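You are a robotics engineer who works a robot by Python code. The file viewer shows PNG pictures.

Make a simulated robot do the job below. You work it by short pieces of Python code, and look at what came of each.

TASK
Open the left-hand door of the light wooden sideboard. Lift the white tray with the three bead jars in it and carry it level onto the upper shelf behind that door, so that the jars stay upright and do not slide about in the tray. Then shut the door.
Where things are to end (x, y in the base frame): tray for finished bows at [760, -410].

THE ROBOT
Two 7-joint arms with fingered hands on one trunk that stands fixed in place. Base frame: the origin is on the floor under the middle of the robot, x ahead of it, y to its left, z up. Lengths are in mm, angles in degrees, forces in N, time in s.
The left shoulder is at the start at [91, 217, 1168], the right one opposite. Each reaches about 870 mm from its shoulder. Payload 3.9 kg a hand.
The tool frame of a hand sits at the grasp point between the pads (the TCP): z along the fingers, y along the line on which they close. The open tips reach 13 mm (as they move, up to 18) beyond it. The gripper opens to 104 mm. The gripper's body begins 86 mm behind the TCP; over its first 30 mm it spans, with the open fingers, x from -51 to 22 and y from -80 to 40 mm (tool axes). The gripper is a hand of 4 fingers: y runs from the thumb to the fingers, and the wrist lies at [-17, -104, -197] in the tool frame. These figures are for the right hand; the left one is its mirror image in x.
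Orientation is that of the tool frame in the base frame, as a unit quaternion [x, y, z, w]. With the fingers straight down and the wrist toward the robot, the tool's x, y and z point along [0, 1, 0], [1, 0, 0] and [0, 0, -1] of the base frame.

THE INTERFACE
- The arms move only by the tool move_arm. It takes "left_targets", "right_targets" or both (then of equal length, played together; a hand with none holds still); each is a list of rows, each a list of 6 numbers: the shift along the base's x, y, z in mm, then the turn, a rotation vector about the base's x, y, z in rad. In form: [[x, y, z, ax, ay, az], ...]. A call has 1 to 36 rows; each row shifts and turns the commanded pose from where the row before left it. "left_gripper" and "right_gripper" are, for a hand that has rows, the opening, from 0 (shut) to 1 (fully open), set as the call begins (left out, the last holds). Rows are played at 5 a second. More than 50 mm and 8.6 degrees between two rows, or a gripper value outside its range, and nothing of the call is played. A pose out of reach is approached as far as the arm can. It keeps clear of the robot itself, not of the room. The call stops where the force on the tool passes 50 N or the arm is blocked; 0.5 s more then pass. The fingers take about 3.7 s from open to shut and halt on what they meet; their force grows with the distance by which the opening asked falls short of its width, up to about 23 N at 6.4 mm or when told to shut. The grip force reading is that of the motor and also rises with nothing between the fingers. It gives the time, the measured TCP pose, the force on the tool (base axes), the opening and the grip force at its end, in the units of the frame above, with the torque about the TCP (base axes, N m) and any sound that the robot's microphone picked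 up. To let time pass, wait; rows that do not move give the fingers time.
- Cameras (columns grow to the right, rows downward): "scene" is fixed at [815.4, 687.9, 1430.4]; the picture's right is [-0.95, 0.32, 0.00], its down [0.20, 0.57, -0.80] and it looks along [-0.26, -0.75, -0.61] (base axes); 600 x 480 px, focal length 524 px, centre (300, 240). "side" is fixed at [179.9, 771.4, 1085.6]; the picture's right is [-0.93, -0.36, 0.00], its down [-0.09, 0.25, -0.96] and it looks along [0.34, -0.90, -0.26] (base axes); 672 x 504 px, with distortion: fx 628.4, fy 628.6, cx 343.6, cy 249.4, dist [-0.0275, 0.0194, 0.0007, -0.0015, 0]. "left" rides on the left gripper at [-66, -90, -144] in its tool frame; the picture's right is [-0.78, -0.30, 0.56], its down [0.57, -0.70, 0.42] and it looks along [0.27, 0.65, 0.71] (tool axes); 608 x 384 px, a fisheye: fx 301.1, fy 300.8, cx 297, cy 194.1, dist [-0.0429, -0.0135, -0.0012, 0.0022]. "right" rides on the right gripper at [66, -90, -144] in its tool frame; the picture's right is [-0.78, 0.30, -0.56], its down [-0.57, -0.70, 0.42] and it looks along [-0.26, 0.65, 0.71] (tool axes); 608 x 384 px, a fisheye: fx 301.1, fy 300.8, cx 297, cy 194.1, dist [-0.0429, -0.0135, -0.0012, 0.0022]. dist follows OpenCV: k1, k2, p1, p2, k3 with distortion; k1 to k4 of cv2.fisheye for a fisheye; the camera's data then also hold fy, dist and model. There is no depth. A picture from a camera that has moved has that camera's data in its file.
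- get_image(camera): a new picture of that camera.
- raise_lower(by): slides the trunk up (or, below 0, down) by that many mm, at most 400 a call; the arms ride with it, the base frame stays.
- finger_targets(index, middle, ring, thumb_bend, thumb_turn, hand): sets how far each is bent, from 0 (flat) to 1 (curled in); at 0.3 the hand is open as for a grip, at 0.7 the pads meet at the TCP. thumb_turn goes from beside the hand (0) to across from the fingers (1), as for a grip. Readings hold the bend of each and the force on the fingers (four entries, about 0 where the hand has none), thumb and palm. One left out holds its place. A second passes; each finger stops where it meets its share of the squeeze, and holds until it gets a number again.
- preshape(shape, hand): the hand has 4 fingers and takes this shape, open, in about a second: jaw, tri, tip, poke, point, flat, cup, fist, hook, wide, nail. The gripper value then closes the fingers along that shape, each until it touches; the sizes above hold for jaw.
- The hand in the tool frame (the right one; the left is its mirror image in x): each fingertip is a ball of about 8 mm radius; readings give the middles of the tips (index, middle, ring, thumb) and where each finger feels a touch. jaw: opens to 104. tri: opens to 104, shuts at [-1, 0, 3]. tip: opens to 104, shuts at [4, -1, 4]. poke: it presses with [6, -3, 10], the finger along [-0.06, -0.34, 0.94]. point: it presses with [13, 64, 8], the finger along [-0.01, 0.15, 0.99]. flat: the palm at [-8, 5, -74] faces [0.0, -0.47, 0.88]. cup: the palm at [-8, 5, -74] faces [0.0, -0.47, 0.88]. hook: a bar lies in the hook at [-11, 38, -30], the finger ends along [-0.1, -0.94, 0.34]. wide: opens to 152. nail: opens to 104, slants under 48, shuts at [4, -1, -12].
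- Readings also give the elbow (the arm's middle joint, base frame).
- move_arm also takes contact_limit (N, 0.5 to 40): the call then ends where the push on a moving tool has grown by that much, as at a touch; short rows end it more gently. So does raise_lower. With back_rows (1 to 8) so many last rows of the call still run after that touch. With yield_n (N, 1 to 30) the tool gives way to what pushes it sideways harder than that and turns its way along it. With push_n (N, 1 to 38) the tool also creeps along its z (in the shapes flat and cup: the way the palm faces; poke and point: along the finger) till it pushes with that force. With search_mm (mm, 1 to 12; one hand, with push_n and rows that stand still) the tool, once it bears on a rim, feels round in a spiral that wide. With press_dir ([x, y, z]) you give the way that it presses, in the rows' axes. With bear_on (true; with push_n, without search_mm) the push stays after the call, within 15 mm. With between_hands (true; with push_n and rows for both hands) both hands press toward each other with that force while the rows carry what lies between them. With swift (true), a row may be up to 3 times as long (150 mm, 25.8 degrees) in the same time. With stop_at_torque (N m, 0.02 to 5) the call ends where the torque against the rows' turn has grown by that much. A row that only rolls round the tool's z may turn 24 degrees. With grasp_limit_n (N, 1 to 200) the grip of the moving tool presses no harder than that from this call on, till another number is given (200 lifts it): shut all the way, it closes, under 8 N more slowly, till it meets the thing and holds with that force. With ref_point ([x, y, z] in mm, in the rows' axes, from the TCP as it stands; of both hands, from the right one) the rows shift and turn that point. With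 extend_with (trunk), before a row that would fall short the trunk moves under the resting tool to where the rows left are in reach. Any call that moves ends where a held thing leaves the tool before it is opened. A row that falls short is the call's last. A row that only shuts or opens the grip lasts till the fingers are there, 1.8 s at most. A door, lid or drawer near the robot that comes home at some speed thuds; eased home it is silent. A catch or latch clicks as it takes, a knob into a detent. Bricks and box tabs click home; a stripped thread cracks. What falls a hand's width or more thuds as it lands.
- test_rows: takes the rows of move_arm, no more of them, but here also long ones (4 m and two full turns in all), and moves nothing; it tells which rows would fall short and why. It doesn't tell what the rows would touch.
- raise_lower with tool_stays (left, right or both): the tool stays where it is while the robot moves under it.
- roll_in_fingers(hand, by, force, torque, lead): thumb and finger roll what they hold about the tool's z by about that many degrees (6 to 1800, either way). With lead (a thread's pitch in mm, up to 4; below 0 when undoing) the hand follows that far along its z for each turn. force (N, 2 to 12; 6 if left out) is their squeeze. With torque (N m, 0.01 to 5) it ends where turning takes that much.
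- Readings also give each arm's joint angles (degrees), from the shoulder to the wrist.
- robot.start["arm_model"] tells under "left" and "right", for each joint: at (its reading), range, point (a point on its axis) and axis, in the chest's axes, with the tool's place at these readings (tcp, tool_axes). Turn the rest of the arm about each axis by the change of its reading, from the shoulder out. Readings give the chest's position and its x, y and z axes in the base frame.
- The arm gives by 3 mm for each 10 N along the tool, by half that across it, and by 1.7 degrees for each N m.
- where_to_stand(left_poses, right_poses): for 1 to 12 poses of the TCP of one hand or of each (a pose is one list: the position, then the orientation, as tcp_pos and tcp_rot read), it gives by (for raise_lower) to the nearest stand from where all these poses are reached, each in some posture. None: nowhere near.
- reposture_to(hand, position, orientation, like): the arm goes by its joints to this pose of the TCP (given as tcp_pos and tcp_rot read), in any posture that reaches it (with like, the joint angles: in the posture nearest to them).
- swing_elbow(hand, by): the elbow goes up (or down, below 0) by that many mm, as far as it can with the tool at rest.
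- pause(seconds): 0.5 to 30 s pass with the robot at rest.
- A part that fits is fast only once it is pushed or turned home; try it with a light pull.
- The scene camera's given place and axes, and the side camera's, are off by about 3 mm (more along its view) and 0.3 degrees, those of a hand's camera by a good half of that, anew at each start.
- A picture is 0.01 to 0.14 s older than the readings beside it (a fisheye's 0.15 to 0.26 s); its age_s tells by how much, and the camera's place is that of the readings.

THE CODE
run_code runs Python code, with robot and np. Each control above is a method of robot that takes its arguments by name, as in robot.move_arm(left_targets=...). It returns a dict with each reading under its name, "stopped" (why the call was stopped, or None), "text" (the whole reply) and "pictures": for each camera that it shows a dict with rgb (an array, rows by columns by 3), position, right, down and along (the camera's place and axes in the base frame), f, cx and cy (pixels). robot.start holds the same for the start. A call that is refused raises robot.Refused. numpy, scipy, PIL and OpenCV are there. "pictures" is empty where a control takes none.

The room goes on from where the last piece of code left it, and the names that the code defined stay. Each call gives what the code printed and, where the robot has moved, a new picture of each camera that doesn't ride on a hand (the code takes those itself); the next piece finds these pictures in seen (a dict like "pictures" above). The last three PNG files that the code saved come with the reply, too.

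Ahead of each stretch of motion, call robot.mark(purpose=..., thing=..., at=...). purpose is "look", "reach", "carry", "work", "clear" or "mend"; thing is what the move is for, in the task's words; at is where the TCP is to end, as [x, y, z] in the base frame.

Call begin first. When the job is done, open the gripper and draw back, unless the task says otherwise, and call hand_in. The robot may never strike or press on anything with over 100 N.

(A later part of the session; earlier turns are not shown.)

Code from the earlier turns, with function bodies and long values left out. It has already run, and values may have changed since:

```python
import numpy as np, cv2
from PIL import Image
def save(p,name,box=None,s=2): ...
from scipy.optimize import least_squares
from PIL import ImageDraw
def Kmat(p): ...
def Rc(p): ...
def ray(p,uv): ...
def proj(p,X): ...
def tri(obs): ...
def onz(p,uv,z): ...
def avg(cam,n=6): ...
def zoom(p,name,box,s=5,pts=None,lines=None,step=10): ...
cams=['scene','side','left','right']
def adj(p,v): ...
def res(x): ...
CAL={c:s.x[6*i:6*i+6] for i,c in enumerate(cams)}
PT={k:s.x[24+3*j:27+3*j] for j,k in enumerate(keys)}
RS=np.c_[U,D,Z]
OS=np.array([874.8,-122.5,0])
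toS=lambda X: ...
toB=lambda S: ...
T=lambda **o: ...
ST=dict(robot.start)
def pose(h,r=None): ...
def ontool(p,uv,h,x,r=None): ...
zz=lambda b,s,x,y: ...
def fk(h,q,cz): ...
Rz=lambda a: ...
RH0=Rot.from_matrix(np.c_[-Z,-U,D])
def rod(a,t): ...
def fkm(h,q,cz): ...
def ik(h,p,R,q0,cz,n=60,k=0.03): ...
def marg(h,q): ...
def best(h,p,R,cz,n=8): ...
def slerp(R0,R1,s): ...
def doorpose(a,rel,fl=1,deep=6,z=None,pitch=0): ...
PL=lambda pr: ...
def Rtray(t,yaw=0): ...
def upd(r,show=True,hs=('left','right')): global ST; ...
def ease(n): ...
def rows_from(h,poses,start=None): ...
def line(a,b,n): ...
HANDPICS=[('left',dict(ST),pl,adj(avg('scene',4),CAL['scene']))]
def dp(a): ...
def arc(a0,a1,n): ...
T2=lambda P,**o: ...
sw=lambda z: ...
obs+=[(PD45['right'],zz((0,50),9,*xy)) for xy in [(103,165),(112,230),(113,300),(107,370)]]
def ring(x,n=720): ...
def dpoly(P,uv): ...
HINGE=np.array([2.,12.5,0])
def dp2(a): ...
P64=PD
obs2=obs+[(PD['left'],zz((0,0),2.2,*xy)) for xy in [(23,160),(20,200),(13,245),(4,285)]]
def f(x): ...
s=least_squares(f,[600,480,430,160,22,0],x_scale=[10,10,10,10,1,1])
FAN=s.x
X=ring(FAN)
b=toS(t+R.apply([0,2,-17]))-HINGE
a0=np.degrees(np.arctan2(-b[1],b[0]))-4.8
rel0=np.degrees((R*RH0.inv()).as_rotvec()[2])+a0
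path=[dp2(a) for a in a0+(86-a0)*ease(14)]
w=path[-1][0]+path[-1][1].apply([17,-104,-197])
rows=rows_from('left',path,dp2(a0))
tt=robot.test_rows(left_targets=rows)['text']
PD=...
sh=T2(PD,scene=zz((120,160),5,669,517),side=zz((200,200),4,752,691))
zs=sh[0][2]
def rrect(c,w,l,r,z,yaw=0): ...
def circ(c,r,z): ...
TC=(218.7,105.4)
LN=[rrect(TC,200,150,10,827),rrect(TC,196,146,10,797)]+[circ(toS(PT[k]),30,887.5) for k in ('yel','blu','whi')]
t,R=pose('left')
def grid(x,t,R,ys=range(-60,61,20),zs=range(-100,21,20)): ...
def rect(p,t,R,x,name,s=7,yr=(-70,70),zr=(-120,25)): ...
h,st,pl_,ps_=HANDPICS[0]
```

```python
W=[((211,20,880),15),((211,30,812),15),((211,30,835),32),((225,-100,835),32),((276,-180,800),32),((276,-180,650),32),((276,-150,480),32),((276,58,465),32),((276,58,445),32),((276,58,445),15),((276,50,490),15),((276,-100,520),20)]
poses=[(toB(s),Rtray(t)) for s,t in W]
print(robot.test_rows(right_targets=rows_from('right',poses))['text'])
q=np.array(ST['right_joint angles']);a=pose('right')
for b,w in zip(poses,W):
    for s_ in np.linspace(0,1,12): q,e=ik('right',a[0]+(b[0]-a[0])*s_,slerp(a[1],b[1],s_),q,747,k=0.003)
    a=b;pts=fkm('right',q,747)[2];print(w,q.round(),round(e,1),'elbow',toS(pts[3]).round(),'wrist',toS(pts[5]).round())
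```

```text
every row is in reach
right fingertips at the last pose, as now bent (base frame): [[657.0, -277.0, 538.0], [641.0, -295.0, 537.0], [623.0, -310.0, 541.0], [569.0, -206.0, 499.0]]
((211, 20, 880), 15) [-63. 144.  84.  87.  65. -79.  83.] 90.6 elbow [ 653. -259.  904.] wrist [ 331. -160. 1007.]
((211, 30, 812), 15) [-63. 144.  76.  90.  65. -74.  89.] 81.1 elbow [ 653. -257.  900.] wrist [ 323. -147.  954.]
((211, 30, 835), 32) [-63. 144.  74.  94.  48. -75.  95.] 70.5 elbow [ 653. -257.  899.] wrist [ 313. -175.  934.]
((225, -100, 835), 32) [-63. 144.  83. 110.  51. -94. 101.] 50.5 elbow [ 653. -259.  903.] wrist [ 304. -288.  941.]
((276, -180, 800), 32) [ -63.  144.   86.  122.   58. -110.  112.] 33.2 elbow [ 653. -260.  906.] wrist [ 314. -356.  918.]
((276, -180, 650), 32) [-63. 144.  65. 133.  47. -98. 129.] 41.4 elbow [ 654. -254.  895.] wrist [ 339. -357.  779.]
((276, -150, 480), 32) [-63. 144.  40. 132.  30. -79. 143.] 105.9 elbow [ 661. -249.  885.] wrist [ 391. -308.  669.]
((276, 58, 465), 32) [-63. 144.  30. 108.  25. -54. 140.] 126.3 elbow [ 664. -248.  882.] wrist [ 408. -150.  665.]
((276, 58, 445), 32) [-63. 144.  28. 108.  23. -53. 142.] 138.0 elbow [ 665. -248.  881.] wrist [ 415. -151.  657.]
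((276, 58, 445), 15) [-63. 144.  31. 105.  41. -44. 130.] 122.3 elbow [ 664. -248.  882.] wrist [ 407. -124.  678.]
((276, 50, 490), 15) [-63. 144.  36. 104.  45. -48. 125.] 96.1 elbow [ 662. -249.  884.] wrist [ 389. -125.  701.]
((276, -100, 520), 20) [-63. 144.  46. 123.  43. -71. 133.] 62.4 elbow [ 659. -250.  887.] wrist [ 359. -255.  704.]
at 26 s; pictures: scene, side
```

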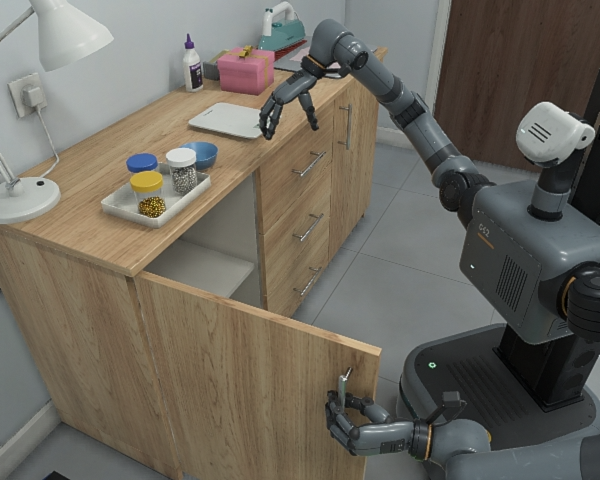

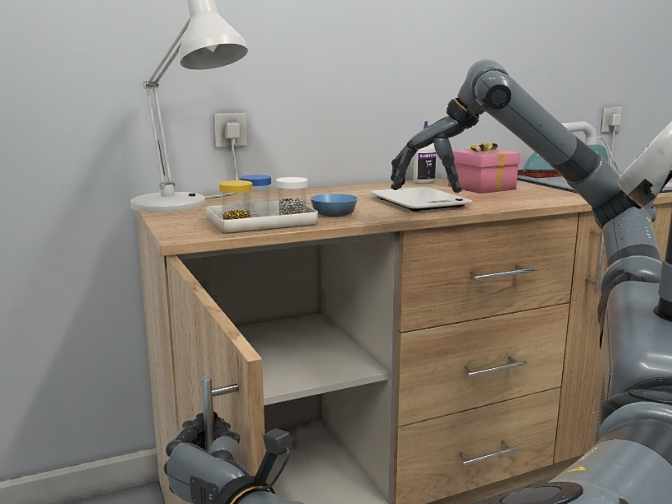

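```python
for seed in ([70,45,-30,85,70,-70,20],[90,55,-70,85,110,-70,40]):
    q,e=ik('right',*poses[0],seed,747,k=0.003);a=poses[0];qa=q
    for b,w in zip(poses,W):
        for s_ in np.linspace(0,1,12): q,e=ik('right',a[0]+(b[0]-a[0])*s_,slerp(a[1],b[1],s_),q,747,k=0.003)
        a=b;pts=fkm('right',q,747)[2];print(w,q.round(),round(e,1),'elbow',toS(pts[3]).round(),'wrist',toS(pts[5]).round())
    q0=np.array(ST['right_joint angles'])
    for s_ in np.linspace(0,1,7):
        t,R,pts,_=fkm('right',q0+(qa-q0)*s_,747);print(toS(t).round(),toS(t+R@[-11,70,10]).round())
```

```text
((211, 20, 880), 15) [  96.   44.  -53.   59.   37. -101.   64.] 0.0 elbow [ 498. -234.  845.] wrist [ 228. -132. 1043.]
((211, 30, 812), 15) [ 87.  48. -54.  69.  36. -99.  70.] 0.0 elbow [ 521. -216.  808.] wrist [ 228. -122.  975.]
((211, 30, 835), 32) [ 85.  52. -60.  80.  24. -96.  77.] 0.0 elbow [ 544. -208.  803.] wrist [ 228. -163.  946.]
((225, -100, 835), 32) [  97.   60.  -73.  106.   40. -112.   94.] 0.0 elbow [ 572. -213.  857.] wrist [ 242. -293.  946.]
((276, -180, 800), 32) [ 120.   69.  -96.  129.   60. -112.  116.] 0.0 elbow [ 620. -243.  932.] wrist [ 293. -373.  911.]
((276, -180, 650), 32) [ 108.   63. -109.  133.   47. -110.  135.] 0.0 elbow [ 585. -222.  887.] wrist [ 293. -373.  761.]
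((276, -150, 480), 32) [  90.   52. -120.  120.   31. -103.  147.] 0.0 elbow [ 542. -208.  797.] wrist [ 293. -343.  591.]
((276, 58, 465), 32) [  83.   57. -118.   87.   23.  -72.  133.] 0.0 elbow [ 576. -198.  772.] wrist [ 293. -135.  576.]
((276, 58, 445), 32) [  77.   56. -113.   84.   20.  -73.  131.] 0.0 elbow [ 580. -198.  746.] wrist [ 293. -135.  556.]
((276, 58, 445), 15) [  76.   60. -103.   84.   36.  -64.  115.] 0.0 elbow [ 595. -196.  754.] wrist [293. -94. 608.]
((276, 50, 490), 15) [ 78.  64. -99.  90.  38. -69. 111.] 0.0 elbow [ 610. -194.  770.] wrist [ 293. -102.  653.]
((276, -100, 520), 20) [ 79.  66. -96. 118.  32. -94. 125.] 0.0 elbow [ 618. -194.  778.] wrist [ 293. -265.  669.]
[500. -83. 887.] [458. -26. 877.]
[511. -15. 864.] [481.  49. 854.]
[486.  36. 828.] [466. 103. 812.]
[429.  65. 799.] [417. 133. 779.]
[355.  71. 793.] [351. 140. 773.]
[278.  56. 818.] [282. 126. 808.]
[211.  20. 880.] [222.  90. 888.]
((211, 20, 880), 15) [114.  53. -90.  64.  66. -90.  75.] 0.0 elbow [ 535. -250.  916.] wrist [ 228. -132. 1043.]
((211, 30, 812), 15) [108.  57. -91.  73.  63. -86.  82.] 0.0 elbow [ 552. -232.  893.] wrist [ 228. -122.  975.]
((211, 30, 835), 32) [109.  60. -96.  84.  47. -86.  92.] 0.0 elbow [ 569. -228.  894.] wrist [ 228. -163.  946.]
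((225, -100, 835), 32) [ 113.   64.  -92.  107.   51. -104.  102.] 0.0 elbow [ 587. -234.  912.] wrist [ 242. -293.  946.]
((276, -180, 800), 32) [ 120.   69.  -96.  129.   60. -112.  116.] 0.0 elbow [ 620. -243.  932.] wrist [ 293. -373.  911.]
((276, -180, 650), 32) [ 108.   63. -109.  133.   47. -110.  135.] 0.0 elbow [ 585. -222.  887.] wrist [ 293. -373.  761.]
((276, -150, 480), 32) [  90.   52. -120.  120.   31. -103.  147.] 0.0 elbow [ 542. -208.  797.] wrist [ 293. -343.  591.]
((276, 58, 465), 32) [  83.   57. -118.   87.   23.  -72.  133.] 0.0 elbow [ 576. -198.  772.] wrist [ 293. -135.  576.]
((276, 58, 445), 32) [  77.   56. -113.   84.   20.  -73.  131.] 0.0 elbow [ 580. -198.  746.] wrist [ 293. -135.  556.]
((276, 58, 445), 15) [  76.   60. -103.   84.   36.  -64.  115.] 0.0 elbow [ 595. -196.  754.] wrist [293. -94. 608.]
((276, 50, 490), 15) [ 78.  64. -99.  90.  38. -69. 111.] 0.0 elbow [ 610. -194.  770.] wrist [ 293. -102.  653.]
((276, -100, 520), 20) [ 79.  66. -96. 118.  32. -94. 125.] 0.0 elbow [ 618. -194.  778.] wrist [ 293. -265.  669.]
[500. -83. 887.] [458. -26. 877.]
[489. -27. 849.] [457.  35. 834.]
[443.   8. 807.] [418.  72. 784.]
[373.  23. 777.] [356.  87. 750.]
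[302.  24. 772.] [293.  90. 746.]
[245.  22. 802.] [246.  92. 788.]
[211.  20. 880.] [222.  90. 888.]
at 26 s; pictures: none, as the robot has not moved
```

```python
from math import comb
def bez(P,s):
    P=np.array(P,float);n=len(P)-1;return sum(comb(n,i)*s**i*(1-s)**(n-i)*P[i] for i in range(n+1))
sm=lambda x:(lambda c:c*c*(3-2*c))(np.clip(x,0,1))
p0,R0=pose('right');N=24
PRE=np.array([207.5,15,845])
app=[(toB(bez([toS(p0),(330,-130,895),(207,-90,865),PRE],s)),slerp(R0,Rtray(30),sm((i+1)/N/0.85))) for i,s in enumerate(ease(N))]
rows=rows_from('right',app);print(np.abs(rows).max(0))
W=[((207,30,817),30),((207,30,840),30),((215,-100,840),30),((350,-180,835),30),((380,-180,650),30),((340,-150,490),30),((273,58,465),30),((273,58,447),30)]
print(robot.test_rows(right_targets=rows_from('right',app+[(toB(s),Rtray(t)) for s,t in W]))['text'])
for u,d,yaw in [(276,-180,0),(350,-180,0),(400,-180,0),(300,-200,15),(350,-200,15),(330,-210,30)]:
    out=[]
    for z in (835,650,480):
        q,e=ik('right',toB((u,d,z)),Rtray(30,yaw),[80,50,-70,120,30,-90,100],747,k=0.003)
        for j in range(6): q,e=ik('right',toB((u,d,z)),Rtray(30,yaw),q,747,k=0.05)
        out.append(q.round().astype(int).tolist())
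    print(u,d,yaw,out)
```

```text
[19.27 17.73  3.95  0.02  0.04  0.06]
right hand would fall short: row 29, 30 (row 29: joint 4, 6 at its end (1 is at the shoulder); short by 137.0 mm and 0.0 degrees; another posture of the arm reaches the last pose; with extend_with the robot looks for a place from which the rows are in reach)
right fingertips at the last pose, as now bent (base frame): [[767.0, -385.0, 474.0], [752.0, -402.0, 474.0], [734.0, -417.0, 477.0], [686.0, -319.0, 416.0]]
276 -180 0 [[132, 69, -103, 125, 68, -107, 114], [107, 64, -107, 133, 48, -109, 133], [74, 53, -102, 121, 22, -112, 137]]
350 -180 0 [[129, 85, -98, 138, 65, -111, 110], [99, 75, -101, 141, 42, -112, 128], [73, 65, -109, 134, 16, -112, 141]]
400 -180 0 [[128, 92, -94, 141, 66, -112, 104], [11, -6, -19, 135, -61, -96, 30], [60, 75, -102, 140, 4, -112, 135]]
300 -200 15 [[113, 83, -80, 138, 58, -104, 101], [55, 67, -60, 141, 13, -112, 99], [37, 58, -74, 128, -13, -103, 107]]
350 -200 15 [[85, 84, -48, 141, 56, -112, 91], [11, -1, -24, 138, -49, -96, 28], [29, 66, -71, 135, -17, -100, 108]]
330 -210 30 [[59, 68, -20, 141, 43, -112, 71], [6, -18, -20, 141, -42, -84, 7], [28, 74, -72, 137, -21, -83, 107]]
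at 26 s; pictures: scene, side
```

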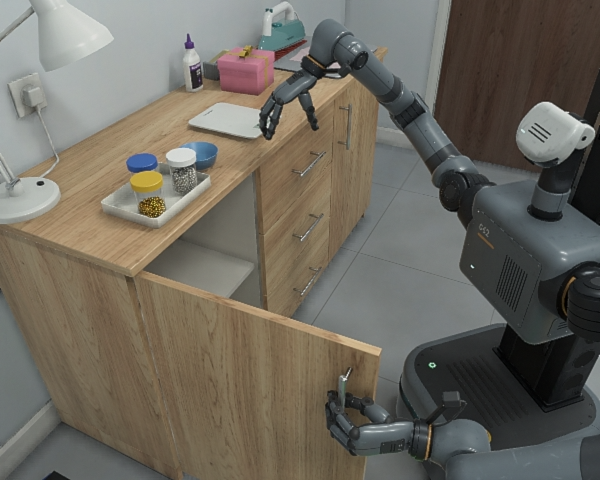

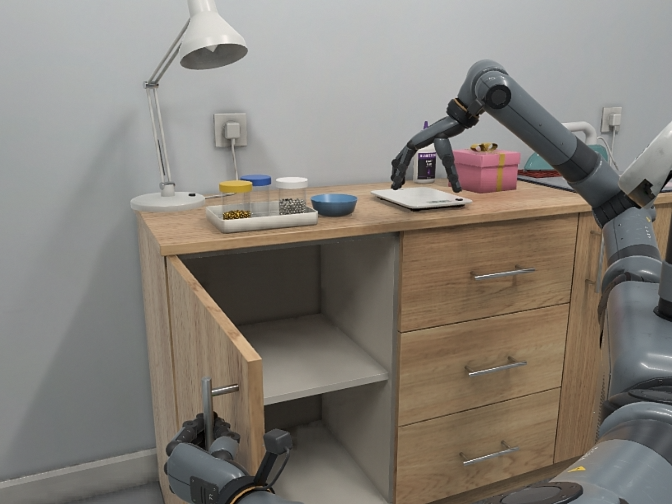

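```python
for u,d,yaw in [(207,-180,0),(215,-195,10),(220,-205,20),(230,-210,30)]:
    out=[]
    for z in (835,650,480):
        q,e=ik('right',toB((u,d,z)),Rtray(30,yaw),[80,50,-70,120,30,-90,100],747,k=0.003)
        for j in range(6): q,e=ik('right',toB((u,d,z)),Rtray(30,yaw),q,747,k=0.05)
        out.append(q.round().astype(int).tolist())
    print(u,d,yaw,out)
W=[((207,30,817),30),((207,30,840),30),((207,-100,840),30),((207,-180,835),30),((215,-180,650),30),((235,-150,490),30),((273,58,465),30),((273,58,447),30)]
tt=robot.test_rows(right_targets=rows_from('right',app+[(toB(s),Rtray(t)) for s,t in W]))['text'];print(tt)
def tips(h='right'):
    t,R=pose(h);return t+R.apply(ST[h+'_fingertips'])
def shots(n=4): return {c:adj(avg(c,n),CAL[c]) for c in cams}
if tt.startswith('every'):
    robot.mark(purpose='reach',thing='white tray with the three bead jars',at=toB((207.5,30,818)).tolist())
    r=upd(robot.move_arm(right_targets=rows,right_gripper=0.16),hs=('right',))
    CMD=app[-1]
    print(toS(pose('right')[0]),np.degrees((pose('right')[1]*Rtray(30).inv()).as_rotvec())@RS);print(toS(tips()))
    P1=shots()
    LN=[rrect(TC,200,150,10,826.5)]+[circ(toS(PT[k]),32.5,887.5) for k in ('yel','blu','whi')]
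    zoom(P1['right'],'a.png',(100,40,460,384),3.3,lines=LN,pts=tips(),step=20)
    zoom(P1['scene'],'b.png',(90,120,270,260),7,pts=tips())
    zoom(P1['side'],'c.png',(195,110,375,260),7,pts=tips())
```

```text
207 -180 0 [[131, 56, -104, 111, 69, -104, 114], [109, 52, -106, 119, 53, -106, 132], [68, 41, -91, 106, 18, -112, 127]]
215 -195 10 [[124, 64, -95, 120, 61, -102, 108], [95, 58, -94, 127, 37, -107, 122], [52, 44, -79, 111, -2, -107, 112]]
220 -205 20 [[112, 70, -82, 126, 54, -100, 100], [79, 62, -81, 132, 24, -104, 109], [48, 49, -77, 117, -8, -99, 106]]
230 -210 30 [[100, 76, -69, 132, 51, -94, 91], [68, 68, -72, 137, 17, -95, 100], [44, 56, -76, 123, -12, -87, 103]]
every row is in reach
right fingertips at the last pose, as now bent (base frame): [[767.0, -385.0, 474.0], [752.0, -402.0, 474.0], [734.0, -417.0, 477.0], [686.0, -319.0, 416.0]]
time: 31.8
right_tcp_pos: [738.7, -280.1, 842.7]
right_tcp_rot: [0.893, 0.367, 0.1, 0.241]
right_contact_force: [0.4, -0.2, -1.3]
right_ft_torque: [0.0, 0.0, -0.01]
right_grip_width: 17.1
right_gripper_force: 0.1
right_shape: jaw
right_bend: [0.64, 0.64, 0.64, 0.63, 1.0]
right_finger forces: [0.0, 0.1, 0.0, 0.1, 0.0, 0.0]
right_fingertips: [[8.1, 15.0, 3.8], [-10.6, 16.0, 4.7], [-31.5, 15.7, 0.5], [-0.4, -16.9, 2.7]]
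right_joint angles: [88.5, 52.3, -61.4, 79.9, 27.9, -98.1, 77.6]
right_elbow: [340.1, -352.9, 817.5]
right joints allow a turn about the tool's z of: [50.0, -120.0]
trunk travel left (down, up): [-200.0, 740.0]
chest position: [-0.7, 0.2, 746.2]
[207.62  15.93 842.7 ] [ 0.25  0.1  -0.09]
[[199.55  30.81 846.99]
 [218.26  32.1  846.68]
 [239.16  29.69 850.12]
 [207.98   2.69 831.85]]
at 32 s; pictures: scene, side, a.png, b.png, c.png
```

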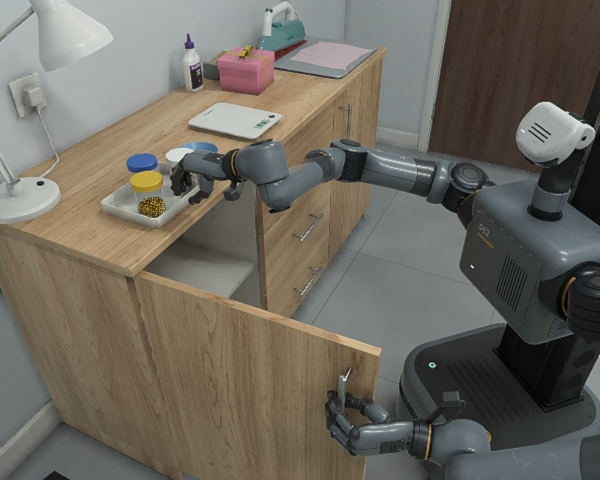

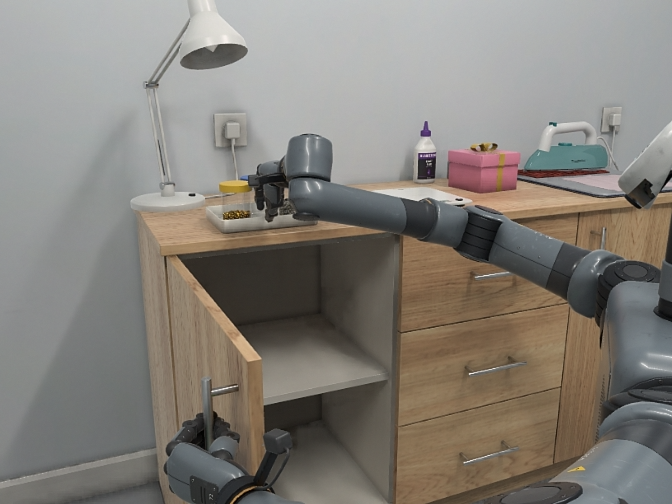

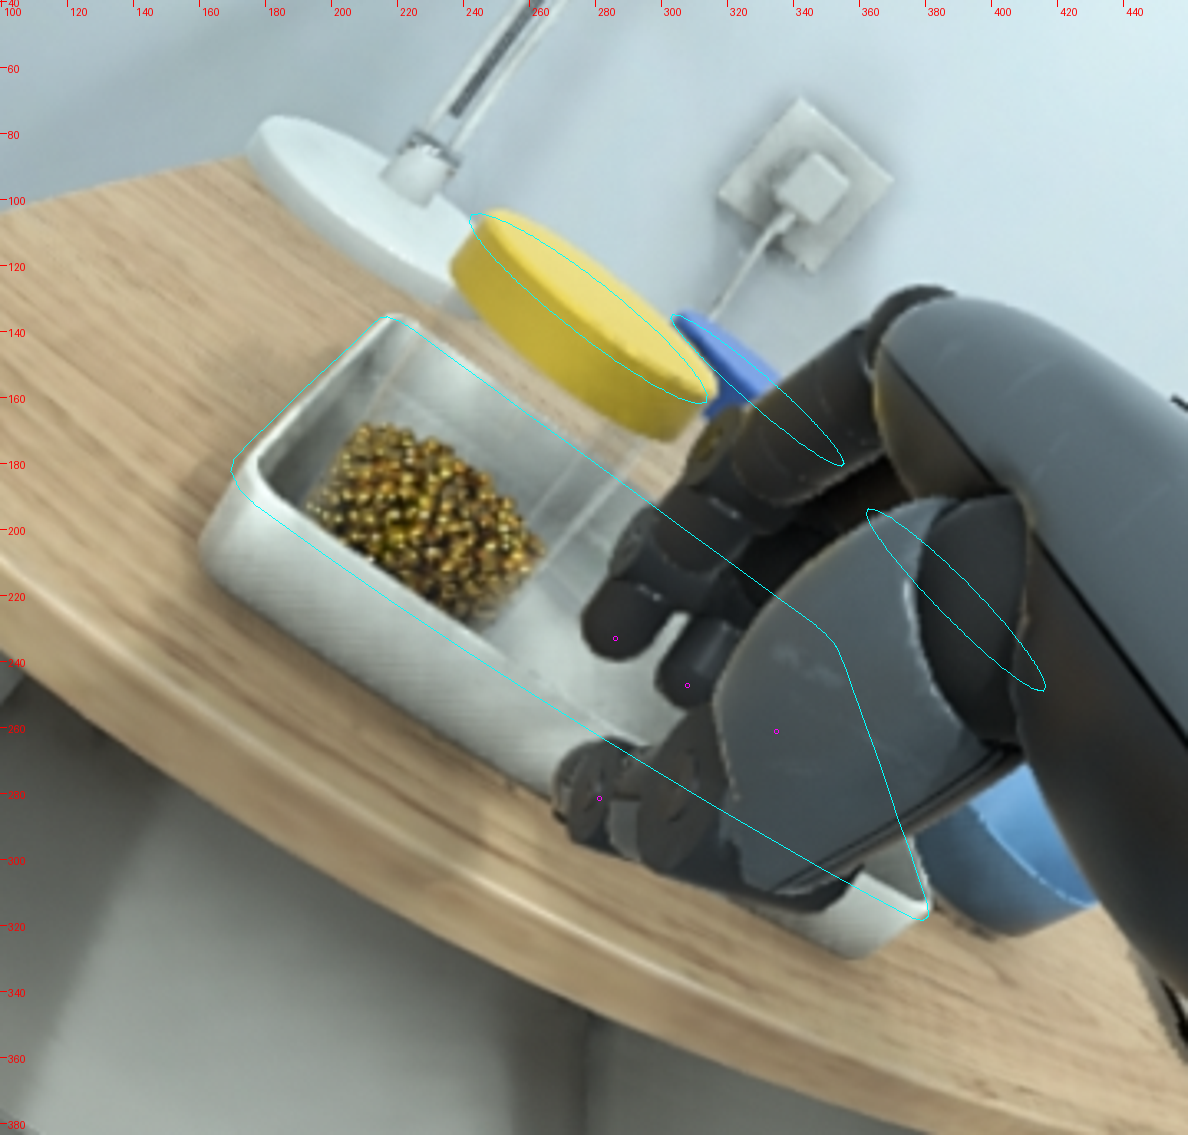

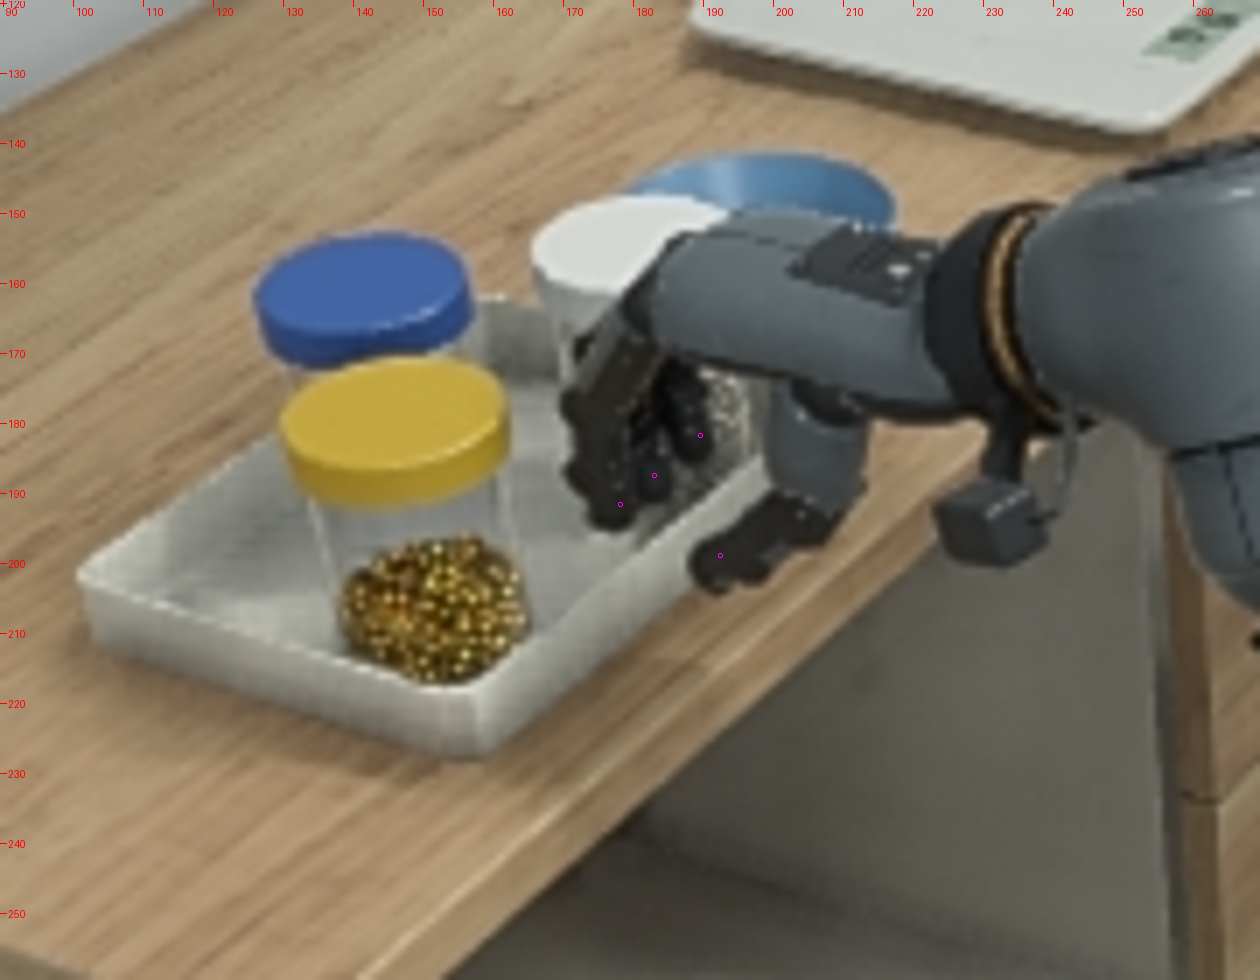

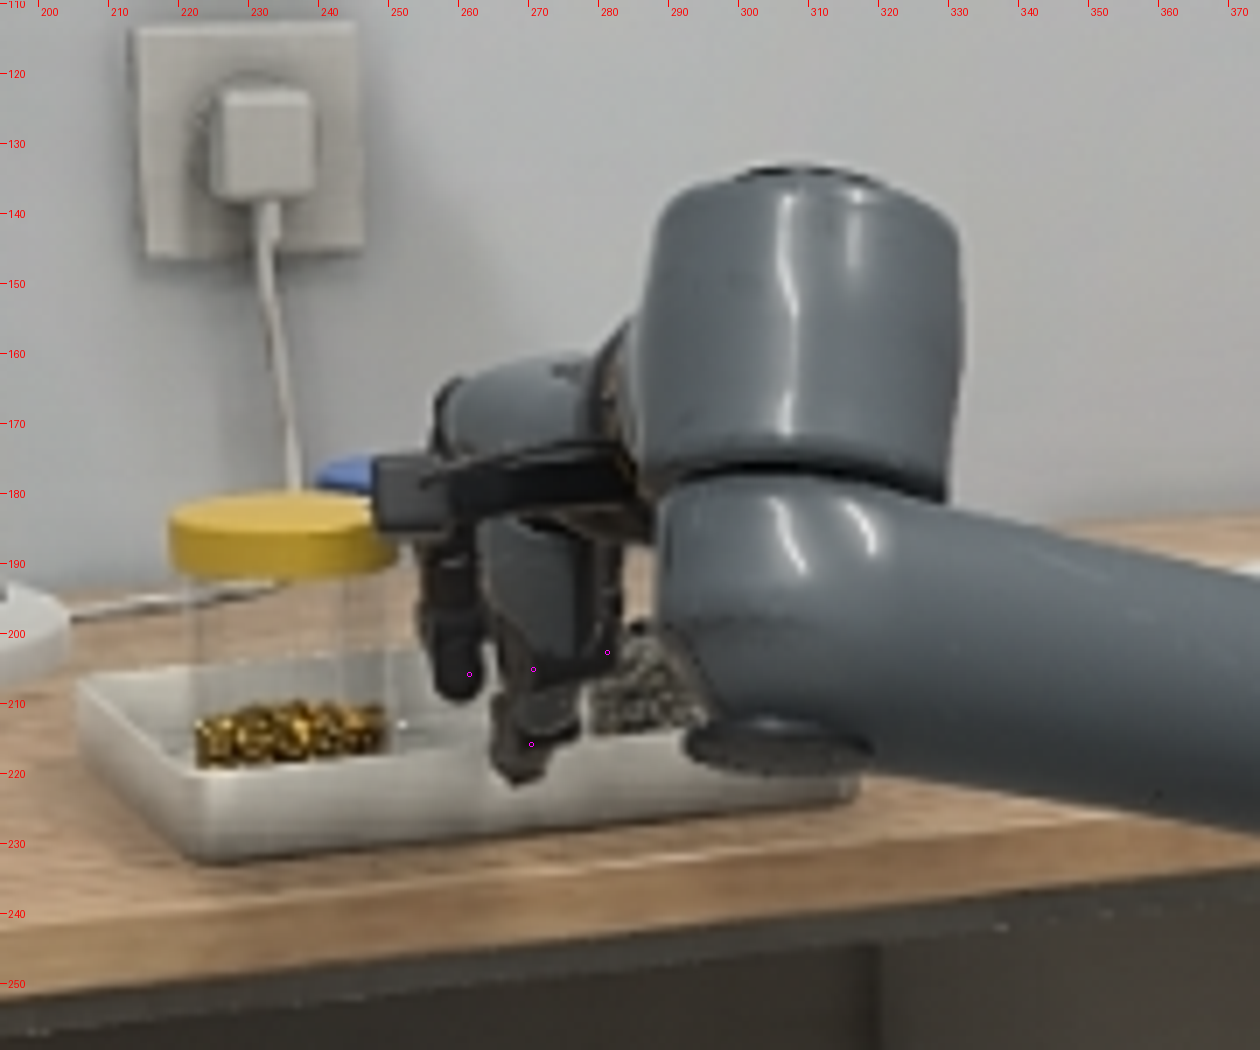

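```python
for n,a,b in [('index',(612,507),(458,677)),('ring',(691,437),(596,648)),('thumb',(714,561),(520,752))]:
    print(n,T2(P1,scene=zz((90,120),7,*a),side=zz((195,110),7,*b)))
raw=robot.get_image(camera='right')['pictures']['right'];t,R=pose('right');print(R.inv().apply(raw['position']-t),R.inv().apply(P1['right']['position']-t))
def ond(p,uv,dd):
    o,d=ray(p,uv);o=toS(o);d=d@RS;return (o+d*(dd-o[1])/d[1]).round(1)
zoom(P1['right'],'a.png',(140,120,320,300),7,step=10)
rect(P1['scene'],t+toB([-2.5,0.5,-1])-OS,R,9,'b.png')
```

```text
index (array([197. ,  32.4, 846.5]), [[-0.1, 0.2], [0.2, -0.2]])
ring (array([236.1,  30.8, 851.2]), [[0.0, -0.1], [-0.1, 0.1]])
thumb (array([205.5,   3.8, 830.4]), [[-0.1, 0.3], [0.2, -0.3]])
[  66.98  -89.2  -145.3 ] [  67.41  -89.06 -146.78]
at 32 s; pictures: a.png, b.png
```

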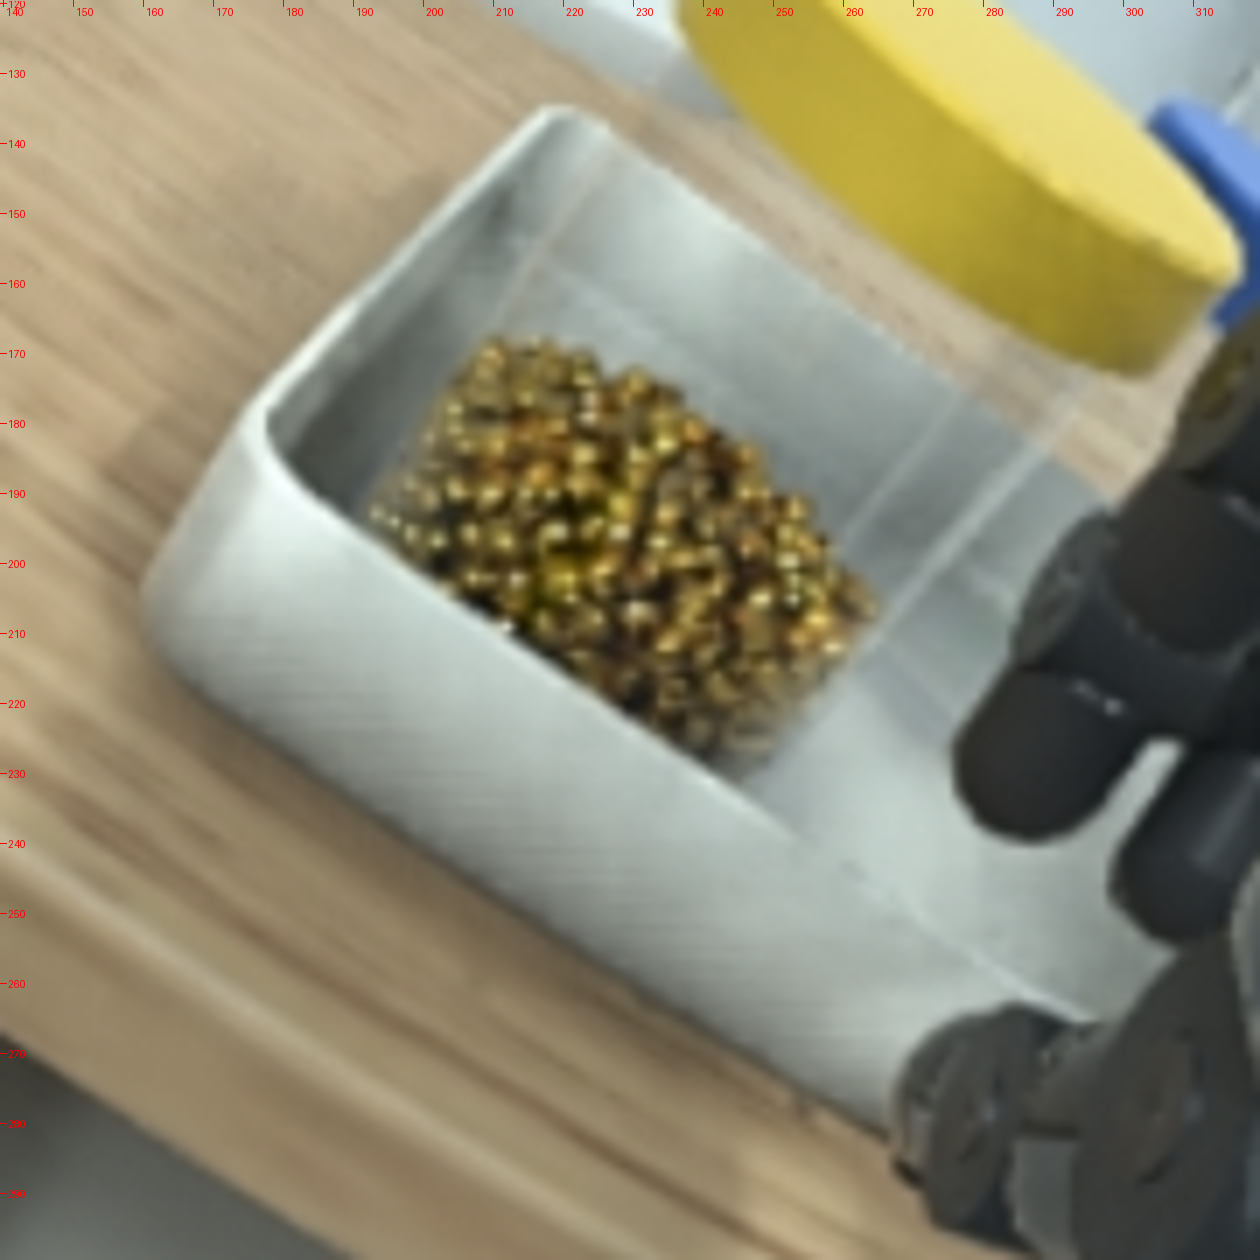

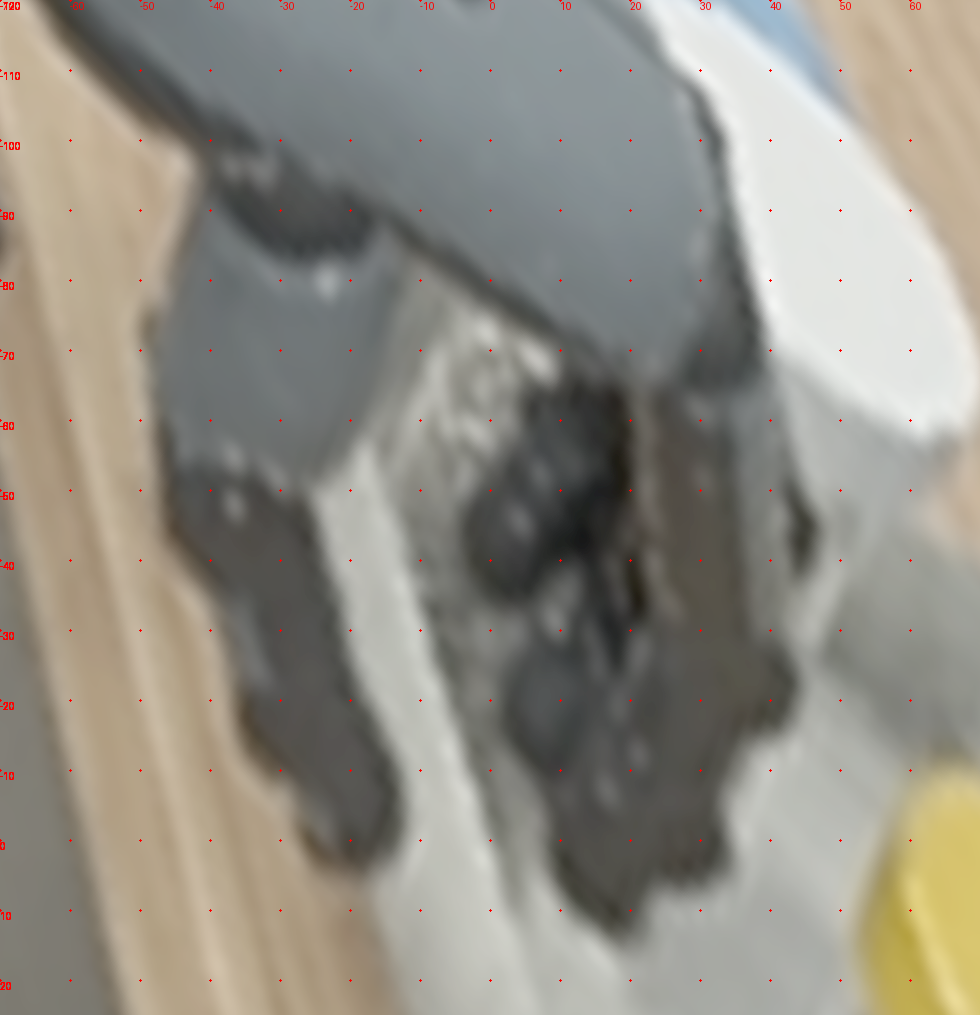

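```python
def srows(L): return [[float(v) for v in list(RS@np.array(l[:3],float))+list(RS@np.radians(np.array(l[3:] if len(l)>3 else [0,0,0],float)))] for l in L]
def rep():
    t,R=pose('right');print('S tcp',toS(t),'rot',np.degrees((R*Rtray(0).inv()).as_rotvec())@RS);print(toS(tips()))
    print('F',np.array(ST.get('right_contact_force'))@RS,'T',np.array(ST['right_ft_torque'])@RS)
L=[(1,4,-.5),(1,4.5,-1.5),(.6,3.7,-2.5),(0,2,-3.5),(0,0,-4.5),(0,0,-4),(0,0,-3),(0,0,-2),(0,0,-1.5),(0,0,-1),(0,0,-1),(0,0,-1),(0,0,-1)]
r=upd(robot.move_arm(right_targets=srows(L),contact_limit=2.5),hs=('right',));rep()
P2=shots()
zoom(P2['right'],'a.png',(100,40,460,384),3.3,pts=tips(),step=20)
zoom(P2['scene'],'b.png',(90,120,270,260),7,pts=[PT[k] for k in ('yel','blu','whi')])
zoom(P2['side'],'c.png',(195,110,375,260),7,pts=[PT[k] for k in ('yel','blu','whi')])
```

```text
time: 34.9
right_tcp_pos: [745.1, -290.0, 821.7]
right_tcp_rot: [0.893, 0.367, 0.1, 0.241]
right_contact_force: [-0.3, -0.5, 1.4]
right_ft_torque: [0.01, 0.0, 0.0]
right_grip_width: 16.3
right_gripper_force: 0.1
right_shape: jaw
right_bend: [0.64, 0.64, 0.64, 0.64, 1.0]
right_finger forces: [0.1, 0.0, 0.0, 0.1, 1.7, 0.0]
right_fingertips: [[8.1, 15.0, 3.8], [-10.6, 16.0, 4.7], [-31.5, 15.7, 0.5], [-0.2, -15.7, 2.6]]
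right_touch: [-, -, -, [4.7, -19.3, 12.8]]
right_joint angles: [86.7, 53.6, -63.0, 80.3, 27.8, -95.7, 79.3]
right_elbow: [339.1, -358.3, 806.8]
right joints allow a turn about the tool's z of: [50.0, -120.0]
trunk travel left (down, up): [-199.0, 741.0]
chest position: [-0.6, 0.2, 745.6]
stopped in row 13 (right hand): the force on the tool changed by as much as was asked; the commanded pose now lies on the row's line, as far along as the tool got
S tcp [210.06  27.46 821.7 ] rot [30.25  0.07 -0.11]
[[201.99  42.35 825.99]
 [220.69  43.63 825.68]
 [241.59  41.23 829.12]
 [210.22  15.21 811.55]]
F [0.57 0.14 1.4 ] T [-0.01  0.01  0.  ]
at 35 s; pictures: scene, side, a.png, b.png, c.png
```

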